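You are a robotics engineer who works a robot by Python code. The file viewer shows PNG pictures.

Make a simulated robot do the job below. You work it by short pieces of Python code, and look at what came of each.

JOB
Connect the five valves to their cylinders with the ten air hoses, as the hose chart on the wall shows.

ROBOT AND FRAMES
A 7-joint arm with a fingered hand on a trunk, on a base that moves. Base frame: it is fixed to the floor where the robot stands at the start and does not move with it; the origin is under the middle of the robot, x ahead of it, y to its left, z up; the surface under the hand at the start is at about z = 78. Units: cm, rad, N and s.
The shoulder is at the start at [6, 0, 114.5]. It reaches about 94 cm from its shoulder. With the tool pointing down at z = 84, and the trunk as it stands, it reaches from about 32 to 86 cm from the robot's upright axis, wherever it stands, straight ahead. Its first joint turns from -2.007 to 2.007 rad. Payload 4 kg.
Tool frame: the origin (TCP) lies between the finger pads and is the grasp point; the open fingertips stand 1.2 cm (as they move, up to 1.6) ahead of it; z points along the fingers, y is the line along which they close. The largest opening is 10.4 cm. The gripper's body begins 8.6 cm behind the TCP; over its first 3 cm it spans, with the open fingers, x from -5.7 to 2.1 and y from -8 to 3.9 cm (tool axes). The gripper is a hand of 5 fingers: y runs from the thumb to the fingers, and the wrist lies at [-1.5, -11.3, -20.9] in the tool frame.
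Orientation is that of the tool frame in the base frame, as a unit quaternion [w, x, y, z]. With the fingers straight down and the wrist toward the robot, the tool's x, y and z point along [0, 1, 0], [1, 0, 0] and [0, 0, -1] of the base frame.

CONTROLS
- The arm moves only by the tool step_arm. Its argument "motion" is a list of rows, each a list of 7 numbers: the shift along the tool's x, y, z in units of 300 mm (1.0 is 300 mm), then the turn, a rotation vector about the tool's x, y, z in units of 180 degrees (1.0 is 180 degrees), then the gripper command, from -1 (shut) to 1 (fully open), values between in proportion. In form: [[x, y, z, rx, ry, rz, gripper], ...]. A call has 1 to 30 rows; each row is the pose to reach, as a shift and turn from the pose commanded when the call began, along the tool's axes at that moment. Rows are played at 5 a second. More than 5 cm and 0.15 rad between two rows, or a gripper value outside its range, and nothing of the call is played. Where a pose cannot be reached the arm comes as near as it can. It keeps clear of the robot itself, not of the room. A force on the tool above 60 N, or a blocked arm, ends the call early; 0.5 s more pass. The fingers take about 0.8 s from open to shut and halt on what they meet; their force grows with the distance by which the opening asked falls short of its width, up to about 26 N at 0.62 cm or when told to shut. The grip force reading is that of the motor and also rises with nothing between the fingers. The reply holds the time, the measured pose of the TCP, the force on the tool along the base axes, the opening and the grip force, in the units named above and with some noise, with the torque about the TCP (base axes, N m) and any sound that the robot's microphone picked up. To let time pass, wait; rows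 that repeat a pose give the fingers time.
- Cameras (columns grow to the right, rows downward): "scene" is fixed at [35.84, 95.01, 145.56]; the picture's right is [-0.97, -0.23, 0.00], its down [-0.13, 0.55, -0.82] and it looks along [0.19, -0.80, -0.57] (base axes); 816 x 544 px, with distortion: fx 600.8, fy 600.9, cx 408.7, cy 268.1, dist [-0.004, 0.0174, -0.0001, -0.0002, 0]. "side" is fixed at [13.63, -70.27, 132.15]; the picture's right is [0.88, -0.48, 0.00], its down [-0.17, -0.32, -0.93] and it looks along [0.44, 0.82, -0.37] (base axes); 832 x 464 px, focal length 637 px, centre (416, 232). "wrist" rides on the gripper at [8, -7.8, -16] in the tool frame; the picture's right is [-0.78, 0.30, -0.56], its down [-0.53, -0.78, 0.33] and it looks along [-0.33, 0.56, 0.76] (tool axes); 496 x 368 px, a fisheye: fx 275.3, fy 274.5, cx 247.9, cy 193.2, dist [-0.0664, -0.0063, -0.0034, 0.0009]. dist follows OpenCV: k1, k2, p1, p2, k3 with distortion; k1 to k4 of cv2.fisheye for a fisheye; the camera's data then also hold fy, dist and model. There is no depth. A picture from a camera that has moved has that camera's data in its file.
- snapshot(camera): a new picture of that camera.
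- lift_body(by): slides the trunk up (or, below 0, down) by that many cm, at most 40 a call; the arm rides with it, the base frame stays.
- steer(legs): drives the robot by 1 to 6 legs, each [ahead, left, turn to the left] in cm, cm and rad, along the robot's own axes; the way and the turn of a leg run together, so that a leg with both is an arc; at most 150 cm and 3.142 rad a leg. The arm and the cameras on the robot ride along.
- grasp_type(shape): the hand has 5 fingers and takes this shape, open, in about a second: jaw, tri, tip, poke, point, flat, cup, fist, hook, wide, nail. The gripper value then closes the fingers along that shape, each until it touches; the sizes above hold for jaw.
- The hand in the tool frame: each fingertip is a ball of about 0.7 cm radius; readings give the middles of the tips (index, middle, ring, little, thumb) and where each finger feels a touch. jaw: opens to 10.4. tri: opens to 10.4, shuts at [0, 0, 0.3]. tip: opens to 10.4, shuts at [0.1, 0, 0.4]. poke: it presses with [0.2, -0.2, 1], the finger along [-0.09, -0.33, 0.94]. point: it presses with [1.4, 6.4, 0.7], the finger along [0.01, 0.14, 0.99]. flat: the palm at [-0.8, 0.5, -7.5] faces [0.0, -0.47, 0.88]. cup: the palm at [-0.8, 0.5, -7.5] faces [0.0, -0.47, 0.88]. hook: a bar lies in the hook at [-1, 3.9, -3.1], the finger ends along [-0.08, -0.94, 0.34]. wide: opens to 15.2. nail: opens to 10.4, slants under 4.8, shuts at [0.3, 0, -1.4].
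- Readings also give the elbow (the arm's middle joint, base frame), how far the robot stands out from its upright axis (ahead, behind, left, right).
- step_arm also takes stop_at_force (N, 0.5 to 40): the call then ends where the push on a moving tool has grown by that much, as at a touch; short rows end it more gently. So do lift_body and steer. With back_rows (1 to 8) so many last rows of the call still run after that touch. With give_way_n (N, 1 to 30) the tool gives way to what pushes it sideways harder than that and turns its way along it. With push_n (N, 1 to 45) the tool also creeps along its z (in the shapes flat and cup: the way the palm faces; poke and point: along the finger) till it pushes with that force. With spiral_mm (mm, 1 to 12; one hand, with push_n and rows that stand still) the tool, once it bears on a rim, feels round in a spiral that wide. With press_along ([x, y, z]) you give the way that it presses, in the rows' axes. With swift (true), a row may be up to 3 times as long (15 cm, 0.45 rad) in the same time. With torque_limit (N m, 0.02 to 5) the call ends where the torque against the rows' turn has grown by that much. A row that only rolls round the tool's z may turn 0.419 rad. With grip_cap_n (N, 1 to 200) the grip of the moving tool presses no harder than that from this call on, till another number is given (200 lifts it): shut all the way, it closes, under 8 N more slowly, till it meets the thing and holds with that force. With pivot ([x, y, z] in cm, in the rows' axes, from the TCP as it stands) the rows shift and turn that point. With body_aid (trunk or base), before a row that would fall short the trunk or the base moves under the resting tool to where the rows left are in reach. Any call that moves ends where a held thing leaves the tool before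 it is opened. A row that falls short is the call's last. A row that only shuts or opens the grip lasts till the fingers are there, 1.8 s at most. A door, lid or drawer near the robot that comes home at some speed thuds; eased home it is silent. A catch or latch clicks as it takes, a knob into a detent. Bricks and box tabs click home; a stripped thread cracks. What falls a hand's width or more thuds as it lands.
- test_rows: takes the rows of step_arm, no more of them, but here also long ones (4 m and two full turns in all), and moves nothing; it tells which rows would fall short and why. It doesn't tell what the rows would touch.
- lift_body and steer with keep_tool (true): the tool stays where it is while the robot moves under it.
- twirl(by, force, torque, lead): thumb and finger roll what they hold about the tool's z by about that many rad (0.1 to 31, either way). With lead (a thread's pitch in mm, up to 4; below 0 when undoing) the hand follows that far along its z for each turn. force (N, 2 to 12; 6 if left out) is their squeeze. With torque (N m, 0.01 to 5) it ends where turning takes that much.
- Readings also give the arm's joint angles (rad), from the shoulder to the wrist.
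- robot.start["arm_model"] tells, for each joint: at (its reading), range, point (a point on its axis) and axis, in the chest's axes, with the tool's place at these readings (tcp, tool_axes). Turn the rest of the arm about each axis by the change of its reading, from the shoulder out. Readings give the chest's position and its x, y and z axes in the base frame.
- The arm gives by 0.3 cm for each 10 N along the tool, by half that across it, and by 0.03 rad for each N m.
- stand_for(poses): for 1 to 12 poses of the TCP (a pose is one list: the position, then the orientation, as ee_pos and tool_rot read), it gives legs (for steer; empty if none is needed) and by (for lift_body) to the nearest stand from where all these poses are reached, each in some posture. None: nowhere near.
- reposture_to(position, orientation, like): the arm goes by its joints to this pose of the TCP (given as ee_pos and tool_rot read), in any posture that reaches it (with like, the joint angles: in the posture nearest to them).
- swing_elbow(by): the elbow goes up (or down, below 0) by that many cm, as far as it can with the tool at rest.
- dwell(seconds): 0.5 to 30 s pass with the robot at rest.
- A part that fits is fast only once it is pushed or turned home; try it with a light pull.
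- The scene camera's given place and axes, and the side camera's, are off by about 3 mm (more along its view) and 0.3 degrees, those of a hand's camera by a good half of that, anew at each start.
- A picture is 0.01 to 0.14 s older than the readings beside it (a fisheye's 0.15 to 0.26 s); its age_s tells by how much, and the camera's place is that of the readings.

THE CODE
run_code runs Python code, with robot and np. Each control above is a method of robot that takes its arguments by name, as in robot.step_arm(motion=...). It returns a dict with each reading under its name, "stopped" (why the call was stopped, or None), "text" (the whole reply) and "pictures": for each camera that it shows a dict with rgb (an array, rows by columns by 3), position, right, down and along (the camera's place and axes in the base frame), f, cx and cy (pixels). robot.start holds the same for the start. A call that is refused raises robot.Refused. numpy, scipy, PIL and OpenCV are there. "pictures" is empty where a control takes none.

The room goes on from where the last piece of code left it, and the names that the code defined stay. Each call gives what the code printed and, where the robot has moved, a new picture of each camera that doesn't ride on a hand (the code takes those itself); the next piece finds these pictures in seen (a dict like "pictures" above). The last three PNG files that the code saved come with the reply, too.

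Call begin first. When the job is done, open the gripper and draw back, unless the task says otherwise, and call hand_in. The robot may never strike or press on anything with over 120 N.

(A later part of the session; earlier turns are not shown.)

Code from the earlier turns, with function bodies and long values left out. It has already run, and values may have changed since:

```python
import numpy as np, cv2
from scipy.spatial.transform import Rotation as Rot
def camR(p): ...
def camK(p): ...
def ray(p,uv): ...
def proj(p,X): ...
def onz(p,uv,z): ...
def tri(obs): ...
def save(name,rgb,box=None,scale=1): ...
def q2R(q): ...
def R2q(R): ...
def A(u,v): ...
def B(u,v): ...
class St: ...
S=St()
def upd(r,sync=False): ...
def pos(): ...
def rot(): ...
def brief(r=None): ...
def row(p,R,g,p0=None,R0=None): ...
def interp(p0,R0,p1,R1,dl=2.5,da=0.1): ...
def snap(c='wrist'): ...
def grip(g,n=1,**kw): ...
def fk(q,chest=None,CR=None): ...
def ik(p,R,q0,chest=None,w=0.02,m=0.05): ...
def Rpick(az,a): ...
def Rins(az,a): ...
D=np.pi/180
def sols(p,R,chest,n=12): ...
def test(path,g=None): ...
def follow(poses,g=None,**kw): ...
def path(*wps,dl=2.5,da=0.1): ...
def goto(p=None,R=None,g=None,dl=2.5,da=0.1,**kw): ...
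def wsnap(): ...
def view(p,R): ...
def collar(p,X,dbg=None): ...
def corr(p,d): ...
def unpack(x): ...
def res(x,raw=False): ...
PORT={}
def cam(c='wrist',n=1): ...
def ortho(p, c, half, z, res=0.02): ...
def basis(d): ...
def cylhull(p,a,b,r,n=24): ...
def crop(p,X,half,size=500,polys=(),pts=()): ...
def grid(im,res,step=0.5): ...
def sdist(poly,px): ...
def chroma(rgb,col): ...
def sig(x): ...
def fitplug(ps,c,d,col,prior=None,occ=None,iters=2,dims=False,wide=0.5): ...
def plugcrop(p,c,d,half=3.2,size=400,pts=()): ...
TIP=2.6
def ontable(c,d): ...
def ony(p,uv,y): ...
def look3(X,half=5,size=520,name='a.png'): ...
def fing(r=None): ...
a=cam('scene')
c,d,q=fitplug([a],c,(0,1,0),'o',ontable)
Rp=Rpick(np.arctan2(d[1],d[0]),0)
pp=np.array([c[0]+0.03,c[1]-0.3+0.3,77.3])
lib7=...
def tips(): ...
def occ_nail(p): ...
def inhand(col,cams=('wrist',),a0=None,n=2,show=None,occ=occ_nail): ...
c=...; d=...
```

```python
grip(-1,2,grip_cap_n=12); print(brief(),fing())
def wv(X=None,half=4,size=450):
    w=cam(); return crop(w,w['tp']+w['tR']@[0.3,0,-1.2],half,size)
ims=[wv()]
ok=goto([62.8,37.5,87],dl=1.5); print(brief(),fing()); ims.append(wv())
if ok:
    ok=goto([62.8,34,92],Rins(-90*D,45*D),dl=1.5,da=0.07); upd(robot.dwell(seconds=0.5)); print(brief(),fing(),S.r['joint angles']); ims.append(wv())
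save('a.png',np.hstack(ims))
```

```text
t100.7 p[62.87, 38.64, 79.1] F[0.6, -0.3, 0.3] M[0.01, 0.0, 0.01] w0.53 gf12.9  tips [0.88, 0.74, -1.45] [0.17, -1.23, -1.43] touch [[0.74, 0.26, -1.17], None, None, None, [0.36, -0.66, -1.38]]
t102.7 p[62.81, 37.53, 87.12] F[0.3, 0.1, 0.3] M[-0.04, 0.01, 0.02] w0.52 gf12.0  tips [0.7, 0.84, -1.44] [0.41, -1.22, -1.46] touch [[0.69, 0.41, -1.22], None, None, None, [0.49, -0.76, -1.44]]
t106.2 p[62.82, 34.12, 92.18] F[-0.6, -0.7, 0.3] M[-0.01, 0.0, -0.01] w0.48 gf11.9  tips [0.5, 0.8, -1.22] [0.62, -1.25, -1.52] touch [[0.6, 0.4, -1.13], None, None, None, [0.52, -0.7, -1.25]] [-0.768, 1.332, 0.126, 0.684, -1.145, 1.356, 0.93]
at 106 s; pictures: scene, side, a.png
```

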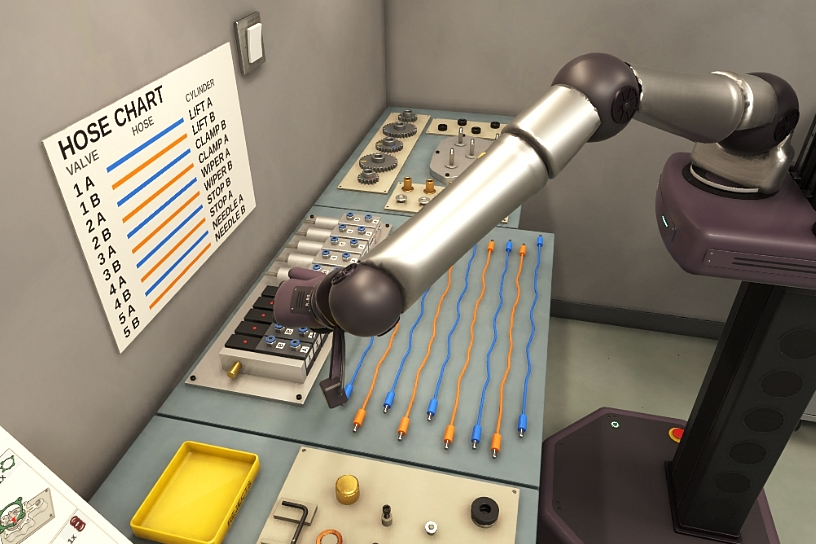

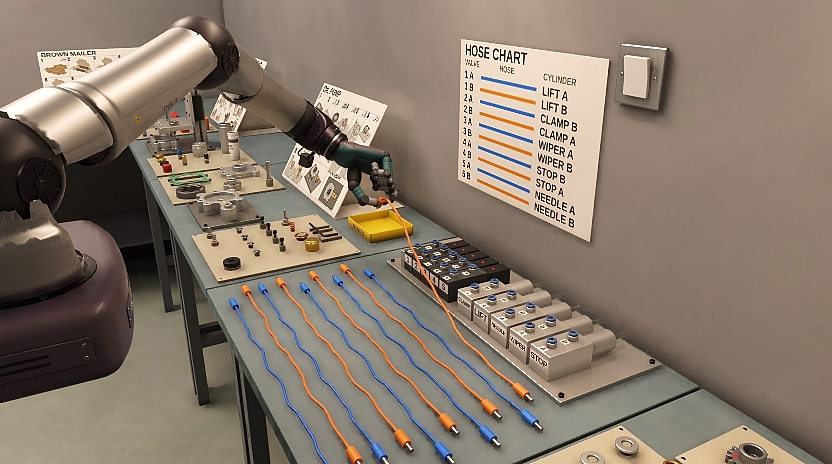

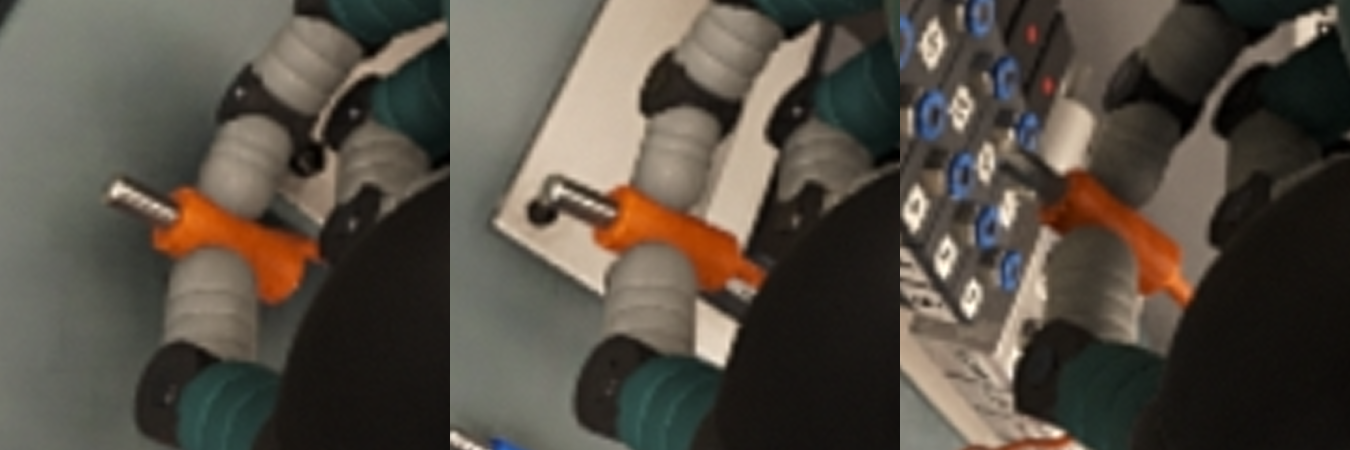

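```python
b=cam('side',3)
save('a.png',b['rgb'],(330,130,570,420),3.2)
c,d,ps=inhand('o',('wrist','side'),a0=-0.6,show='b.png')
```

```text
in hand c [ 0.358 -0.179 -0.956] d [ 0.99   0.047 -0.131] a -7.5 axial -0.25 q 0.19 | world c [62.634 35.05  92.598] d [ 0.044  0.79  -0.611]
at 106 s; pictures: a.png, b.png
```

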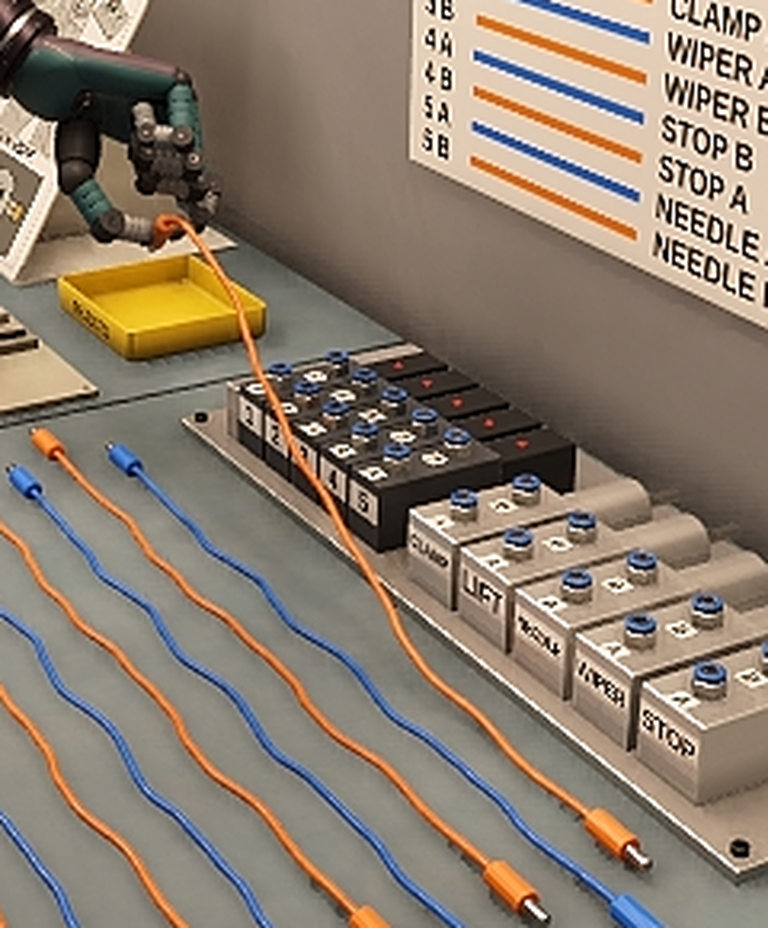

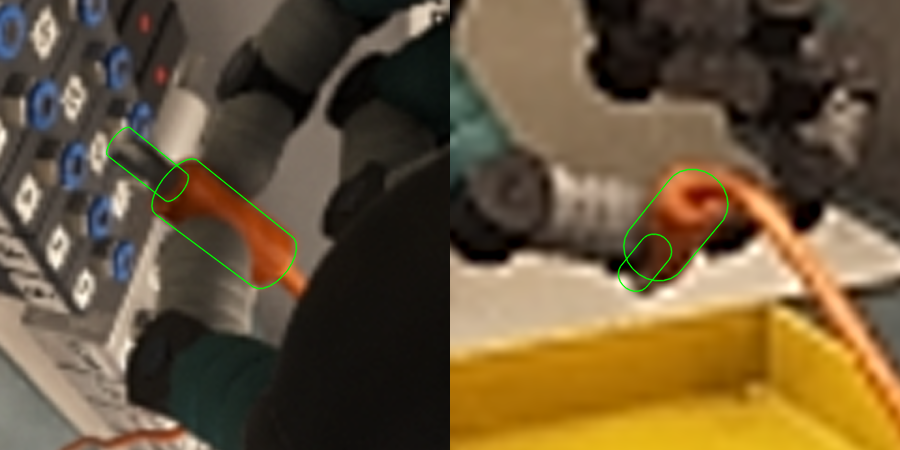

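```python
pth=[(np.array([62,30,95.]),Rins(-45*D,25*D)),(np.array([62,26,95.]),Rins(0,10*D))]
print(test(pth)['text'])
ok=follow(path(*pth,dl=1.5,da=0.07)); upd(robot.dwell(seconds=0.5)); print(brief(),fing(),S.r['joint angles'])
w=cam(n=3);a=cam('scene',3);b=cam('side',3)
X=pos()+rot()@[0.5,0,-1.2]
save('a.png',np.hstack([crop(p,X,5,520) for p in (w,a,b)]))
save('b.png',np.hstack([crop(p,w['position'],6,520,pts=[w['position'],w['position']-[0,0,2.4]]) for p in (a,b)]))
```

```text
every row is in reach
fingertips at the last pose, as now bent (base frame): [[60.6, 26.7, 94.8], [56.3, 25.7, 96.8], [55.9, 25.5, 98.6], [55.6, 25.4, 99.9], [60.4, 24.7, 94.7]]
t114.1 p[61.97, 25.95, 95.03] F[-0.4, 0.5, -0.3] M[-0.01, 0.0, -0.01] w0.47 gf11.9  tips [0.44, 0.76, -1.3] [0.31, -1.12, -1.59] touch [[0.13, 0.4, -1.04], None, None, None, [0.19, -0.7, -1.19]] [-1.384, 1.85, -1.321, 1.892, 0.248, -1.211, 0.014]
at 114 s; pictures: scene, side, a.png, b.png
```

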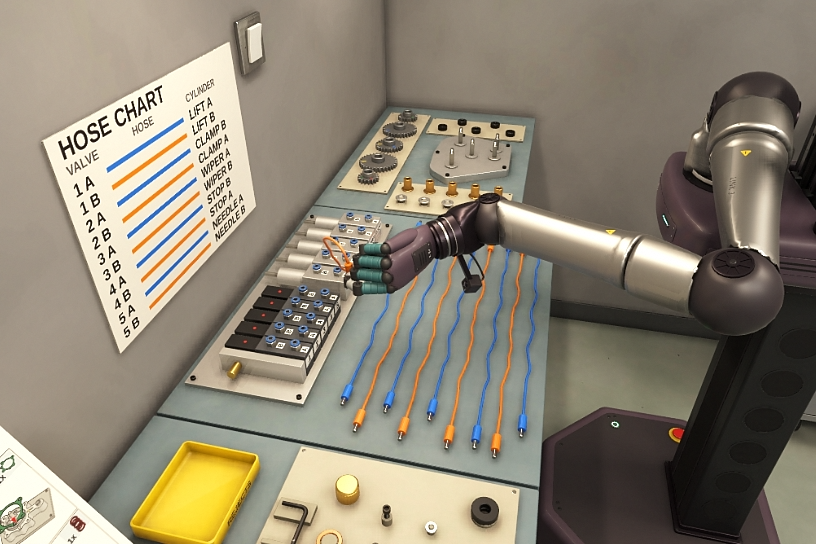

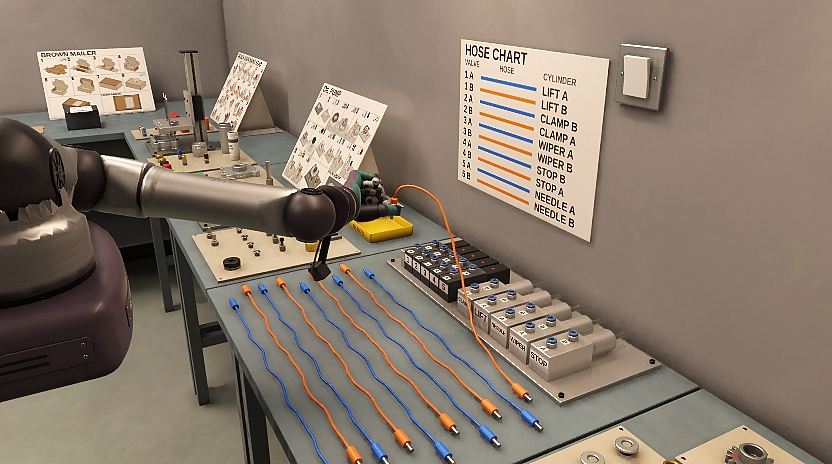

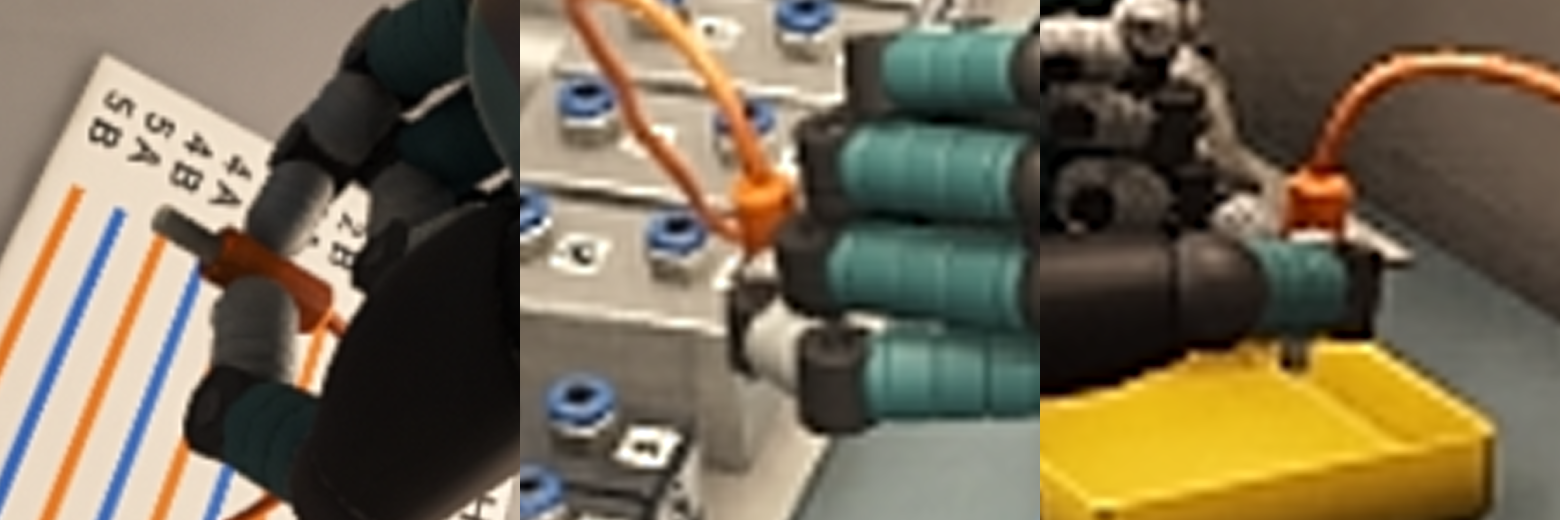

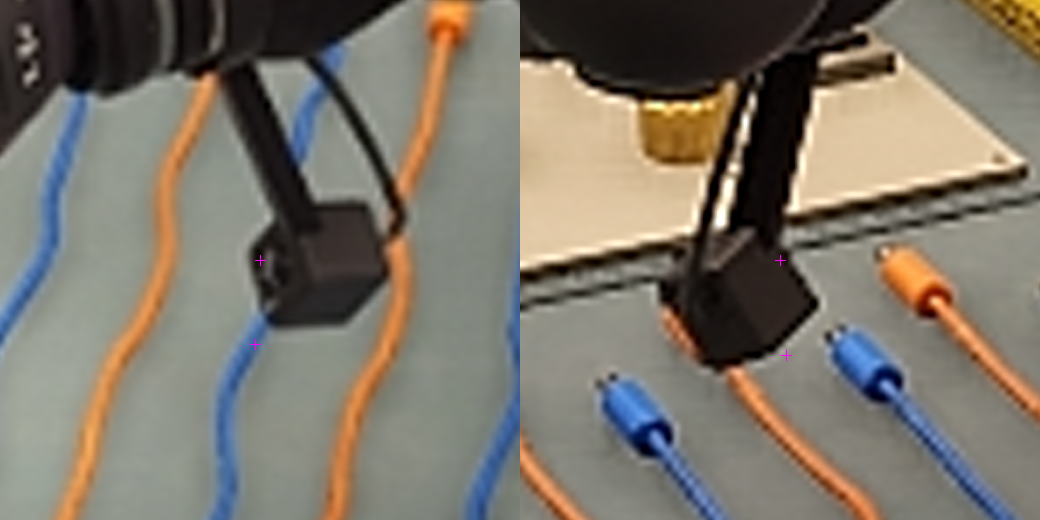

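```python
def uncrop(p,X,half,size,uv):
    c=proj(p,X); h=half*p['f']/np.linalg.norm(np.array(X)-p['position']); k=size/(2*h)
    return c+(np.array(uv,float)-size/2)/k
T=lambda P:rot().T@(P-pos())
tip,e=tri([(w,uncrop(w,X,5,520,(160,217))),(b,uncrop(b,X,5,520,(1296-1040,362)))]); print(tip,e,T(tip))
top,e=tri([(a,uncrop(a,X,5,520,(763-520,185))),(b,uncrop(b,X,5,520,(1319-1040,180))),(w,uncrop(w,X,5,520,(318,308)))]); print(top,e,T(top))
dd_=tip-top; print(np.linalg.norm(dd_),dd_/np.linalg.norm(dd_),rot().T@dd_/np.linalg.norm(dd_))
c,d,ps=inhand('o',('wrist',),a0=0.0,show='a.png')
c,d,ps=inhand('o',('wrist','side','scene'),a0=0.0,show='b.png')
```

```text
[60.545 25.786 92.68 ] [0.09, 0.09] [ 2.565 -0.166 -0.985]
[61.03  25.757 96.341] [0.03, 0.04, 0.03] [-1.123 -0.19  -1.159]
3.6928149531561467 [-0.131  0.008 -0.991] [0.999 0.006 0.047]
in hand c [-0.061 -0.181 -0.885] d [0.992 0.065 0.105] a 6.0 axial -0.37 q 0.22 | world c [61.11  25.768 95.247] d [-0.073  0.067 -0.995]
in hand c [-0.02  -0.212 -0.951] d [0.996 0.041 0.076] a 4.4 axial -0.36 q 0.21 | world c [61.038 25.737 95.219] d [-0.102  0.043 -0.994]
at 114 s; pictures: a.png, b.png
```

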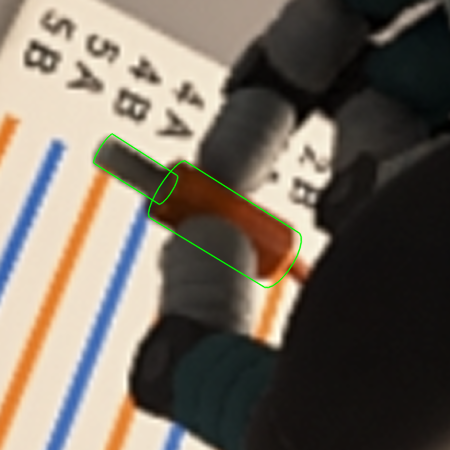

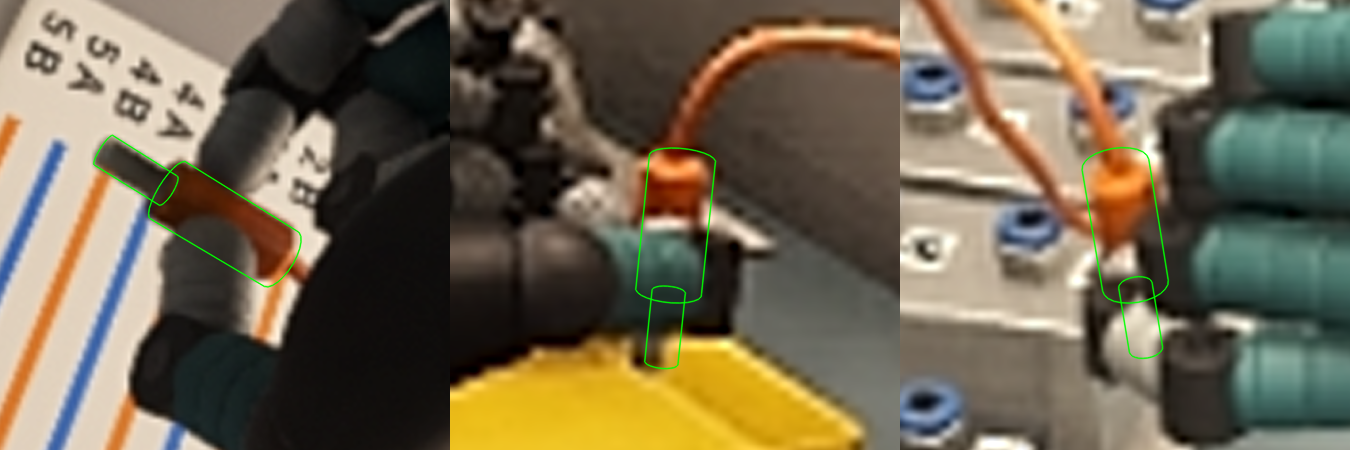

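```python
Rp=Rpick(90*D,0)
ok=follow(path(([62,30,94.],Rins(-45*D,25*D)),([62.5,36,88.],Rins(-90*D,70*D)),([62.5,38.9,81],Rp),dl=2,da=0.08)); print(brief(),fing())
goto([62.5,38.9,77.1],dl=0.4,stop_at_force=2.5); print(brief(),fing())
grip(-0.6,3); print(brief(),fing())
goto(S.p+[0,-2,7],dl=1); upd(robot.dwell(seconds=0.5))
w=cam();a=cam('scene')
c,d,q=fitplug([a,w],(62.4,38.7,78.5),(0,1,0),'o',ontable,occ=occ_nail); print(c,d,q,S.r['joint angles'])
save('a.png',np.hstack([plugcrop(p,c,d,5,500) for p in (w,a)]))
```

```text
t120.8 p[62.5, 38.7, 81.06] F[-0.4, -0.3, -0.4] M[0.02, -0.01, 0.01] w0.46 gf12.3  tips [0.44, 0.76, -1.3] [0.31, -1.12, -1.59] touch [[0.1, 0.26, -1.0], None, None, None, [0.25, -0.69, -1.19]]
!! follow ended: ep 0.50 er 0.003 t123.5 p[62.43, 38.8, 77.59] F[0.5, -0.8, 1.7] M[-0.01, -0.04, -0.03] w0.51 gf11.8 STOP stopped in row 10: the force on the tool changed by as much as was asked; the commanded pose now lies on the row's line, as far along as the tool got
t123.5 p[62.43, 38.8, 77.59] F[0.5, -0.8, 1.7] M[-0.01, -0.04, -0.03] w0.51 gf11.8 STOP stopped in row 10: the force on the tool changed by as much as was asked; the commanded pose now lies on the row's line, as far along as the tool got tips [0.47, 0.84, -1.41] [0.17, -1.12, -1.58] touch [[0.11, 0.26, -1.02], None, None, None, [0.13, -0.76, -1.3]]
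t125.2 p[62.44, 38.78, 77.56] F[0.7, -0.3, -0.7] M[0.01, -0.04, -0.02] w2.16 gf0.1  tips [0.18, 1.86, -1.36] [0.21, -1.86, -1.5] touch None
[62.195 38.917 78.683] [-0.041  0.998 -0.04 ] 0.13505351019655198 [-1.094, 1.299, -0.806, 1.21, 0.688, 0.384, 0.391]
at 128 s; pictures: scene, side, a.png
```

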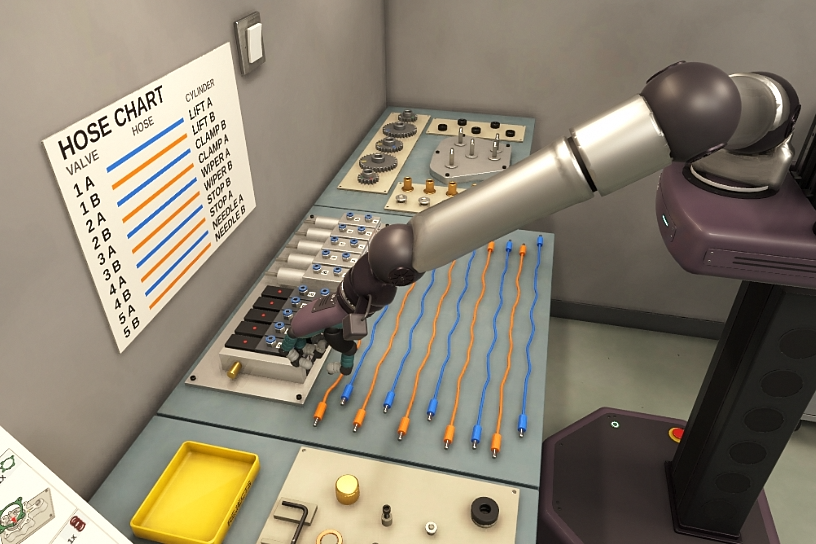

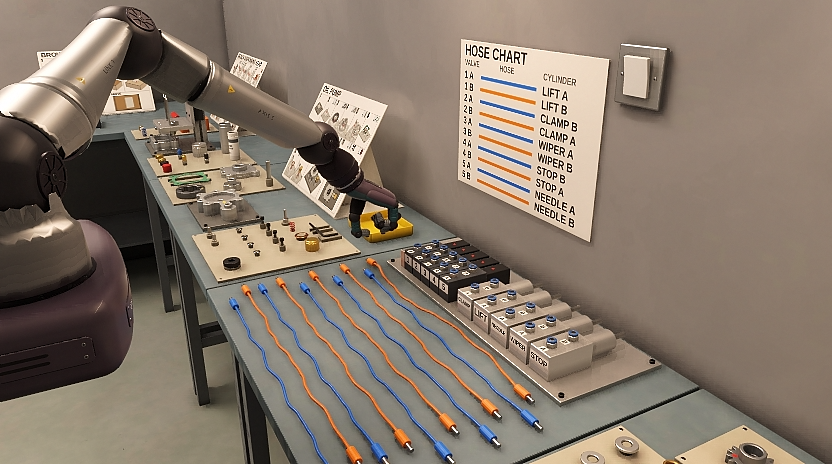

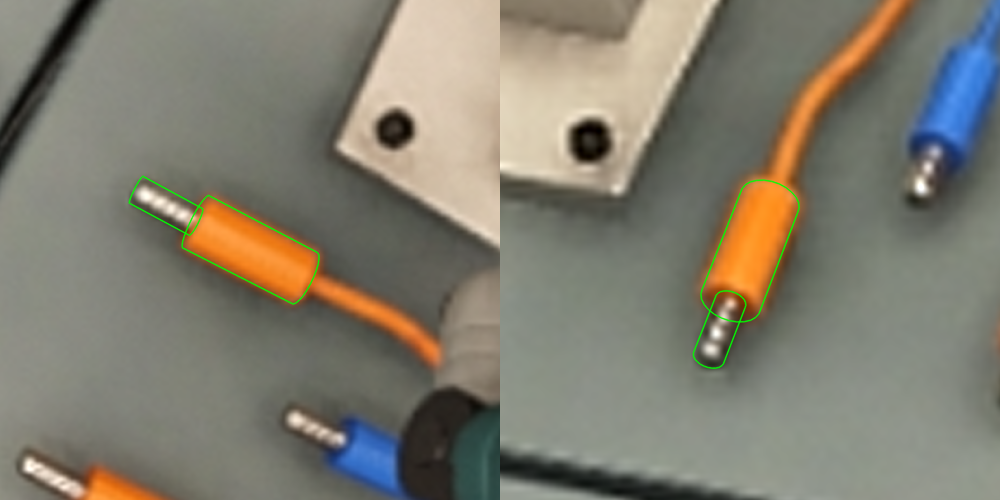

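```python
lib8=r'''
def held():
    t=S.r.get('touch'); return bool(t) and t[0] is not None and t[4] is not None and S.r['width']>0.2
def rest(s=0.5): return upd(robot.dwell(seconds=s))
def pick(c,d,back=0.5,opn=-0.64,cap=10,lift=2.0,zt=77.25,Rp=None):
    az=np.arctan2(d[1],d[0]); Rp=Rpick(az,0) if Rp is None else Rp
    dh=np.array([np.cos(az),np.sin(az),0])
    pp=np.array(c,float)-back*dh-0.33*Rp[:,0]+0.05*Rp[:,1]; pp[2]=zt
    if abs(S.g-opn)>1e-6: grip(opn,2)
    if not goto(pp+[0,0,2.3],Rp): return False
    rest(); err=pp+[0,0,2.3]-pos(); err[2]=0
    goto(pp+err*0.7+[0,0,-0.35],dl=0.25,stop_at_force=2.5); print('down',brief(),fing())
    if pos()[2]>zt+0.3: print('stopped high'); return False
    grip(-1,3,grip_cap_n=5); print('shut',brief(),fing())
    goto(S.p+[0,0,lift],dl=0.5)
    if not held(): print('not held',brief(),fing()); return False
    if cap!=5: grip(-1,2,grip_cap_n=cap)
    print('up',brief(),fing()); S.ih=None
    return held()
def putdown(opn=-0.6,up=5):
    p=S.p.copy(); p[2]=77.1
    goto(p,dl=0.4,stop_at_force=2.5); grip(opn,3); goto(S.p+[0,0,up],dl=1); rest()
def locate(c,d,col,cams=('scene','wrist'),name='a.png',wide=0.6):
    ps=[cam(k,2) for k in cams]
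    c,d,q=fitplug(ps,c,d,col,lambda c,d:np.array([(c[2]-78.52)/0.02,d[2]/0.02]),occ=None,iters=3,wide=wide); print('plug',c,d,'az %.0f'%np.degrees(np.arctan2(d[1],d[0])),'q %.2f'%q)
    if name: save(name,np.hstack([plugcrop(p,c,d,6,450) for p in ps]))
    return c,d
'''
open('lib8.py','w').write(lib8); exec(lib8)
ok=pick(c,d,back=-0.2,cap=5)
if ok:
    goto([61.5,41.0,79.0],Rpick(90*D,0),dl=1); putdown(); goto(S.p+[0,-2.5,2]); rest()
    c,d=locate([61.3,41.1,78.5],[0,1,0],'o')
```

```text
!! follow ended: ep 0.36 er 0.003 t133.1 p[62.35, 38.59, 77.26] F[0.8, 0.2, 2.2] M[0.03, -0.04, 0.0] w1.83 gf0.0 STOP stopped in row 11: the force on the tool changed by as much as was asked; the commanded pose now lies on the row's line, as far along as the tool got
down t133.1 p[62.35, 38.59, 77.26] F[0.8, 0.2, 2.2] M[0.03, -0.04, 0.0] w1.83 gf0.0 STOP stopped in row 11: the force on the tool changed by as much as was asked; the commanded pose now lies on the row's line, as far along as the tool got tips [0.31, 1.59, -1.35] [0.23, -1.7, -1.46] touch [[0.68, 1.34, -0.66], None, None, None, None]
shut t134.8 p[62.34, 38.62, 77.31] F[0.3, 0.3, 2.1] M[0.01, -0.04, 0.01] w0.67 gf5.6  tips [0.3, 0.93, -1.32] [0.33, -1.21, -1.61] touch [[0.44, 0.7, -1.15], None, None, None, [0.32, -0.73, -1.48]]
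up t136.1 p[62.37, 38.8, 79.46] F[0.1, 0.7, 0.0] M[0.01, 0.0, 0.03] w0.63 gf4.7  tips [0.26, 0.98, -1.31] [0.33, -1.21, -1.61] touch [[0.26, 0.53, -1.38], None, None, None, [0.23, -0.73, -1.53]]
plug [61.348 41.234 78.559] [-0.11   0.992 -0.062] az 96 q 0.12
at 144 s; pictures: scene, side, a.png
```

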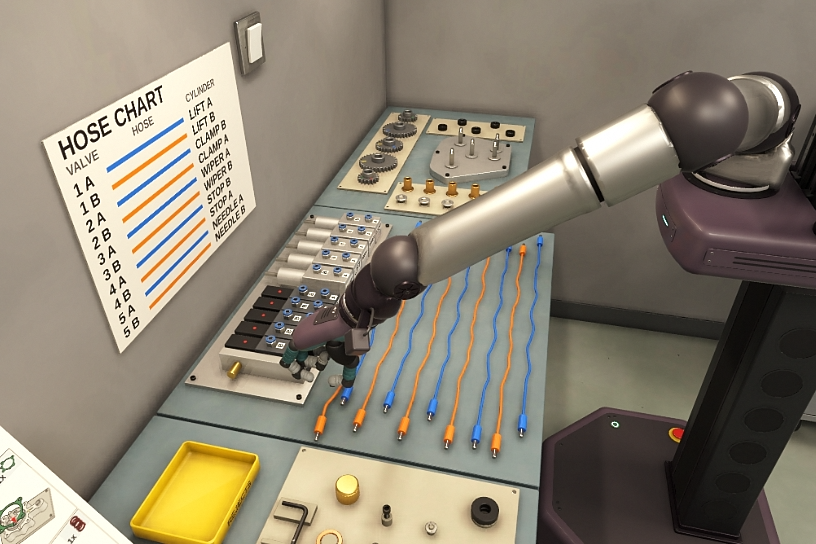

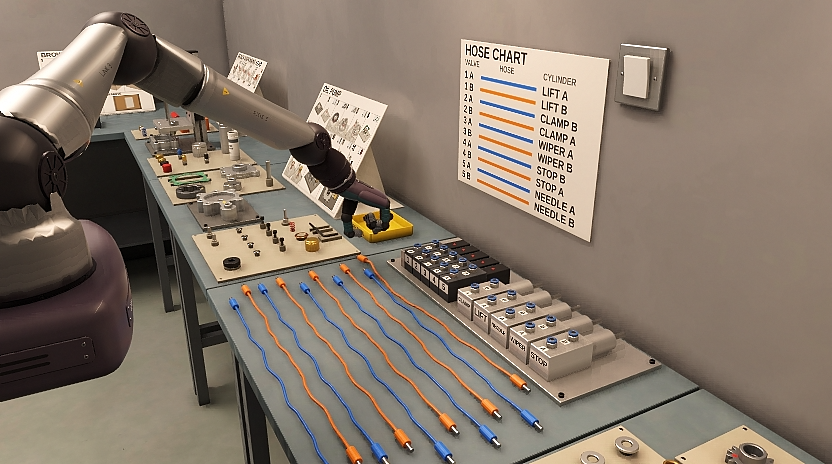

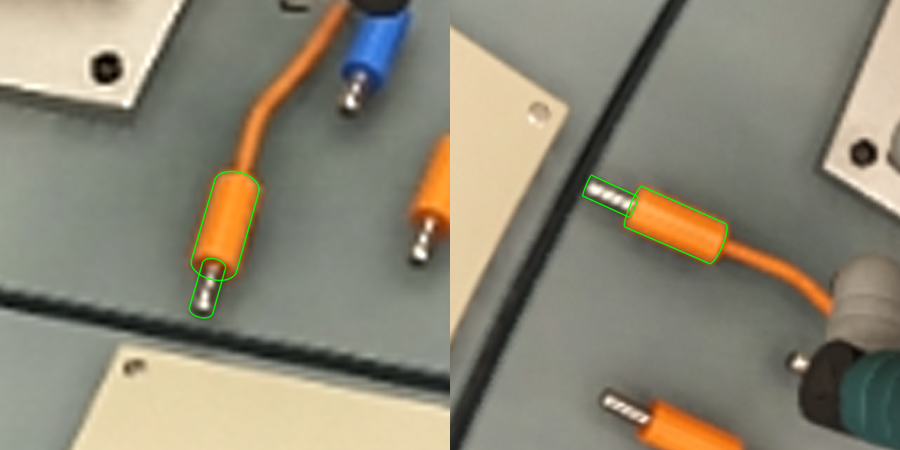

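```python
ok=pick(c,d,back=0.6,cap=10)
TIPT=np.array([3.5,-0.17,-1.0])
def tool_for(tipw,R,tipt=None): return np.array(tipw,float)-R@(TIPT if tipt is None else tipt)
Ri=Rins(-35*D,8*D)
if ok:
    pth=[(S.p+[0,-1,6],S.R),(np.array([64,30,94.]),Rins(-65*D,35*D)),(tool_for(PORT['5B']+[0,0,6],Ri),Ri),(tool_for(PORT['5B']+[0,0,2],Ri),Ri)]
    print(test(pth)['text'])
    ok=follow(path(*pth,dl=1.8,da=0.08)); rest(); print(brief(),fing(),S.r['joint angles'],S.r['elbow'])
    w=cam(n=3);a=cam('scene',3);b=cam('side',3)
    X=pos()+rot()@[2,0,-1.1]
    save('a.png',np.hstack([crop(p,X,5,520,pts=[PORT['5B'],pos()+rot()@TIPT]) for p in (w,a,b)]))
```

```text
!! follow ended: ep 0.40 er 0.005 t149.9 p[61.63, 40.24, 77.28] F[-1.2, 0.1, 2.0] M[0.03, -0.03, 0.0] w1.86 gf0.0 STOP stopped in row 11: the force on the tool changed by as much as was asked; the commanded pose now lies on the row's line, as far along as the tool got
down t149.9 p[61.63, 40.24, 77.28] F[-1.2, 0.1, 2.0] M[0.03, -0.03, 0.0] w1.86 gf0.0 STOP stopped in row 11: the force on the tool changed by as much as was asked; the commanded pose now lies on the row's line, as far along as the tool got tips [0.34, 1.55, -1.39] [0.33, -1.75, -1.53] touch [[0.61, 1.36, -0.71], None, None, None, None]
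shut t151.5 p[61.55, 40.33, 77.24] F[0.0, -1.1, 1.9] M[0.03, -0.03, -0.01] w0.76 gf4.8  tips [0.46, 0.92, -1.37] [0.3, -1.31, -1.64] touch [[0.38, 0.76, -1.22], None, None, None, [0.3, -0.71, -1.52]]
up t153.7 p[61.47, 40.33, 79.26] F[0.2, -0.1, -0.7] M[-0.02, 0.02, -0.01] w0.63 gf10.0  tips [0.4, 0.99, -1.5] [0.39, -1.1, -1.43] touch [[0.36, 0.47, -1.35], None, None, None, [0.46, -0.72, -1.46]]
every row is in reach
fingertips at the last pose, as now bent (base frame): [[73.3, 18.4, 89.3], [69.2, 19.9, 91.2], [68.7, 20.0, 92.8], [68.4, 20.1, 94.1], [72.0, 16.7, 89.4]]
t161.7 p[73.91, 16.9, 89.38] F[0.0, -0.4, 0.2] M[0.02, 0.01, -0.01] w0.66 gf10.1  tips [0.37, 0.91, -1.34] [0.3, -1.34, -1.46] touch [[0.34, 0.34, -1.41], None, None, None, [0.28, -0.73, -1.52]] [-1.157, 1.84, -1.253, 1.433, 0.73, -0.454, -0.496] [19.73, 30.95, 105.66]
at 163 s; pictures: scene, side, a.png
```

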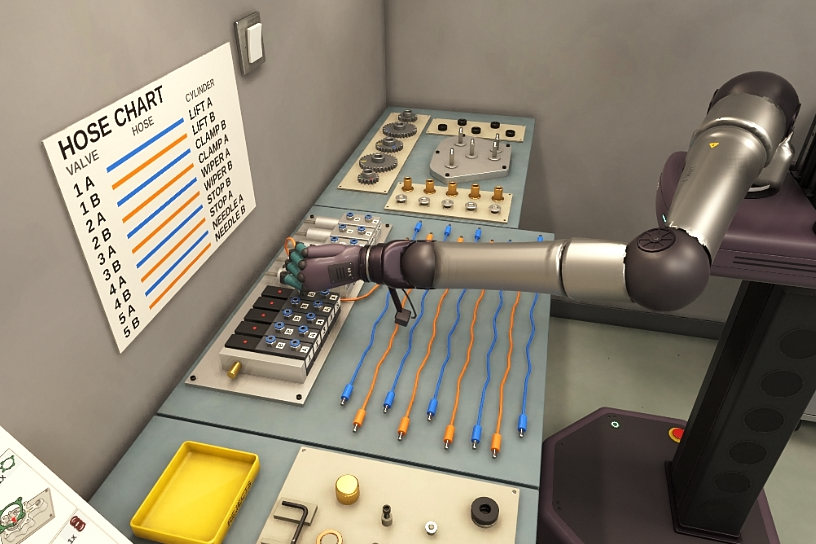

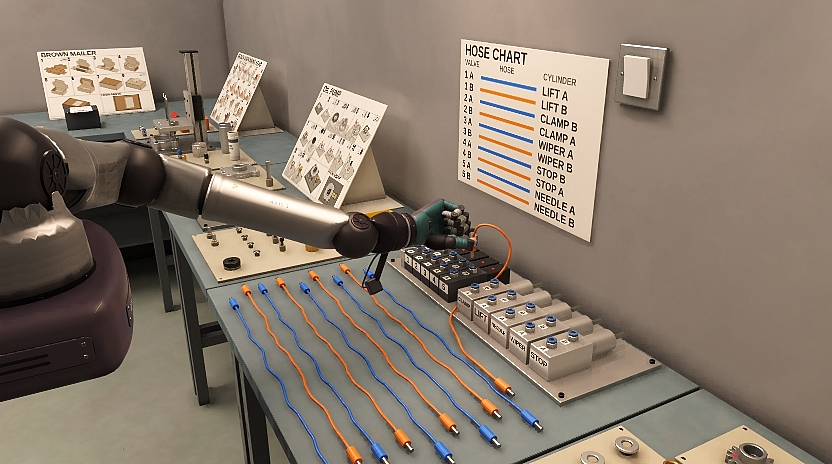

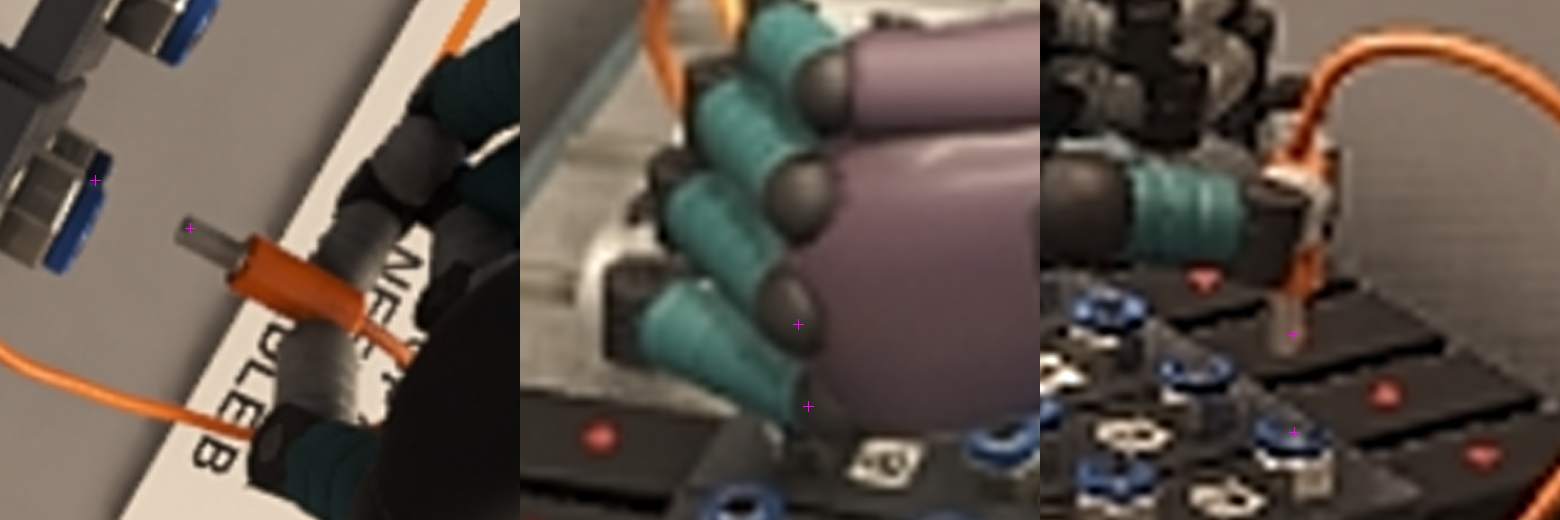

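```python
tip,e=tri([(w,uncrop(w,X,5,520,(181,227))),(b,uncrop(b,X,5,520,(1288-1040,348)))]); print(tip,e,T(tip))
S.ih=(np.array([0.95,-0.2,-1.1]),np.array([1.,0,0]))
c,d,ps=inhand('o',('wrist',),show='a.png'); print(T(c+TIP*d))
c,d,ps=inhand('o',('wrist','side'),show='b.png'); print(T(c+TIP*d))
save('b.png',np.hstack([plugcrop(p,c,d,3,700,pts=[tip]) for p in ps]))
```

```text
[72.49  17.551 85.847] [0.02, 0.02] [ 3.706 -0.285 -1.051]
in hand c [ 1.024 -0.106 -1.21 ] d [0.984 0.065 0.167] a 9.6 axial 0.72 q 0.12 | world c [72.754 17.578 88.527] d [ 0.066  0.036 -0.997]
[ 3.582  0.063 -0.775]
in hand c [ 1.029 -0.115 -1.227] d [0.988 0.054 0.146] a 8.4 axial 0.72 q 0.12 | world c [72.734 17.58  88.525] d [ 0.042  0.039 -0.998]
[ 3.597  0.025 -0.848]
at 166 s; pictures: a.png, b.png
```

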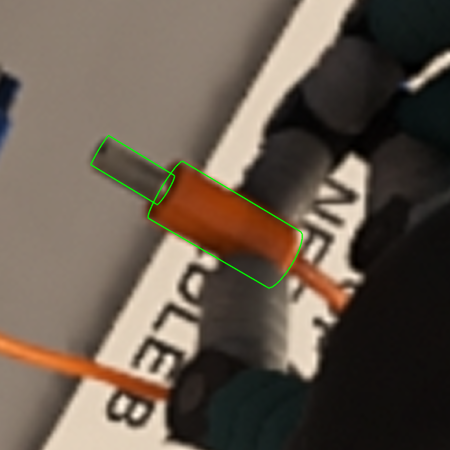

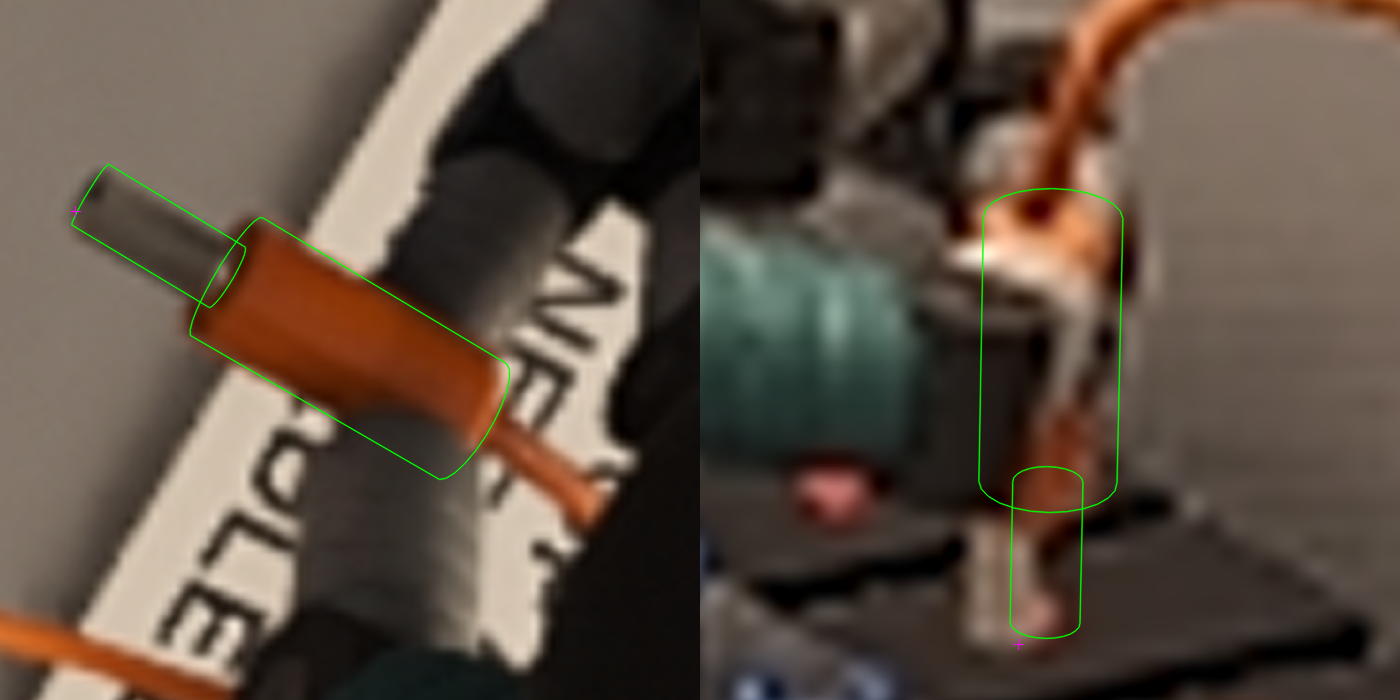

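```python
tip,e=tri([(w,uncrop(w,X,5,520,(182,228))),(ps[1],uncrop(ps[1],c,3,700,(1003-700,635)))]); print(tip,e,T(tip))
tt=T(tip)
def move_tip(target,tt,R=None,**kw):
    R=S.R if R is None else R
    # compensates the present difference between commanded and measured pose
    e=(S.p+S.R@tt)-(pos()+rot()@tt)
    return goto(np.array(target)-R@tt+e,R,**kw)
def shot(P,tt=None,half=2.5,size=600,cams=('wrist','side'),name='a.png'):
    global PS,CX
    PS=[cam(k,3) for k in cams]; CX=(np.array(P)+[0,0,1.2],half,size)
    pts=[P]+([pos()+rot()@tt] if tt is not None else [])
    save(name,np.hstack([crop(p,*CX,pts=pts) for p in PS]))
move_tip(PORT['5B']+[0,0,0.4],tt,dl=0.5); rest(); print(brief(),fing(),pos()+rot()@tt)
shot(PORT['5B'],tt)
```

```text
[72.365 17.591 85.908] [0.04, 0.04] [ 3.663 -0.324 -1.183]
t167.8 p[74.32, 16.9, 87.88] F[0.4, 0.7, 0.1] M[0.02, 0.02, 0.01] w0.59 gf9.8  tips [0.45, 0.89, -1.38] [0.37, -1.13, -1.58] touch [[0.47, 0.52, -1.39], None, None, None, [0.3, -0.72, -1.49]] [72.775 17.591 84.408]
at 168 s; pictures: scene, side, a.png
```

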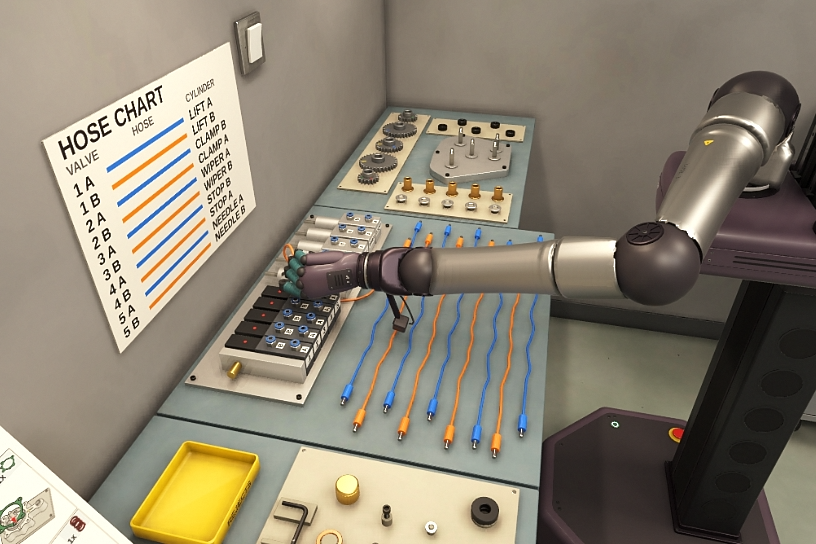

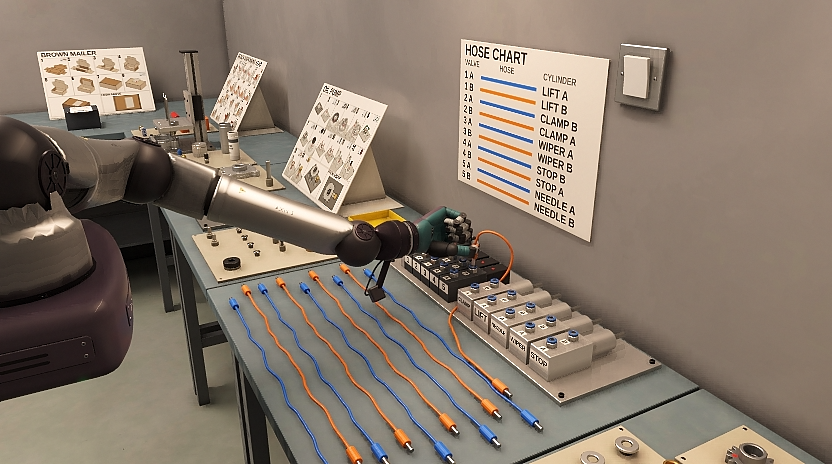

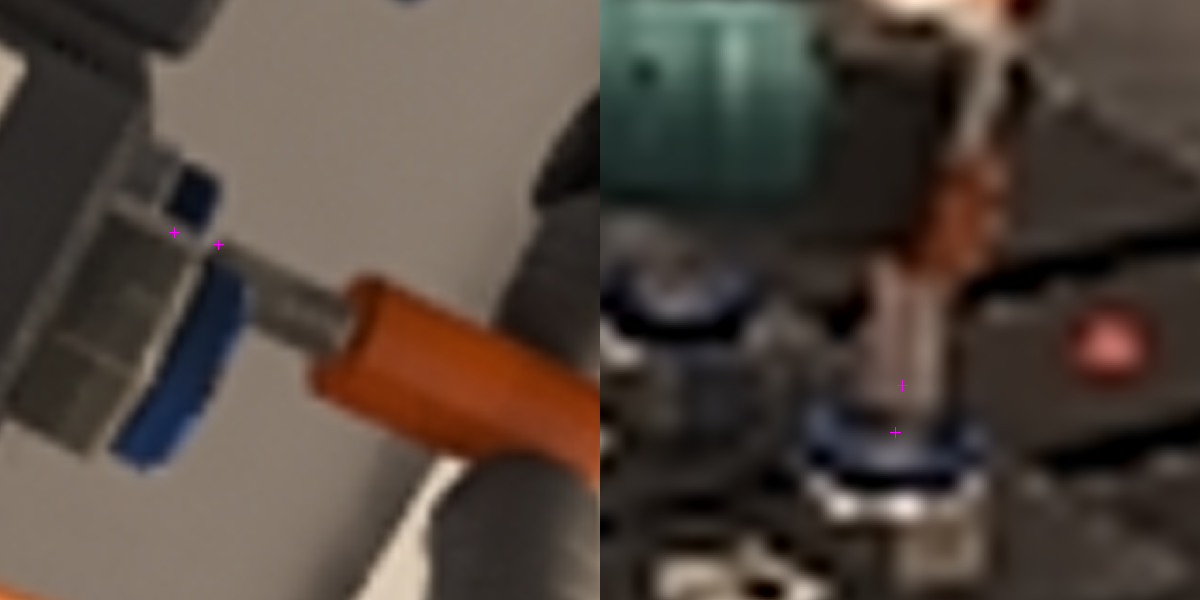

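```python
for i in range(5):
    rest(); p=snap('wrist'); 
    print(pos(),S.r['tool_rot'],p['position'],rot().T@(p['position']-pos()),Rot.from_matrix(rot().T@camR(p)).as_rotvec(),S.r['fingertips'][0],S.r['fingertips'][4])
print(S.p,R2q(S.R)); print(fk(S.r['joint angles'])[0])
print(PS[0]['position'],snap('wrist')['position'])
r=robot.snapshot(camera='wrist'); print(r['text'],r['taken'])
shot(PORT['5B'],tt,half=6,name='b.png')
```

```text
[74.32 16.9  87.89] [0.628, 0.226, 0.718, -0.196] [55.95 20.11 82.22] [  7.865  -7.869 -16.004] [-0.67   0.668  2.508] [0.45, 0.89, -1.38] [0.37, -1.13, -1.58]
[74.32 16.9  87.89] [0.628, 0.226, 0.718, -0.196] [55.95 20.11 82.22] [  7.865  -7.869 -16.004] [-0.67   0.668  2.508] [0.45, 0.89, -1.38] [0.37, -1.13, -1.58]
[74.32 16.9  87.89] [0.628, 0.226, 0.718, -0.196] [55.95 20.11 82.22] [  7.865  -7.869 -16.004] [-0.67   0.668  2.508] [0.45, 0.89, -1.38] [0.29, -1.26, -1.52]
[74.32 16.9  87.89] [0.628, 0.226, 0.718, -0.196] [55.95 20.11 82.22] [  7.865  -7.869 -16.004] [-0.67   0.668  2.508] [0.51, 0.97, -1.4] [0.29, -1.26, -1.52]
[74.32 16.9  87.89] [0.628, 0.226, 0.718, -0.196] [55.95 20.11 82.22] [  7.865  -7.869 -16.004] [-0.67   0.668  2.508] [0.51, 0.97, -1.4] [0.29, -1.26, -1.52]
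[74.303 16.741 87.879] [0.6256946166396693, 0.22694554771442302, 0.7197793195505364, -0.1972807548345876]
[74.21  16.841 88.   ]
[56.018 19.983 82.191] [55.95 20.11 82.22]
taken
at 170 s; pictures: scene, side, b.png
```

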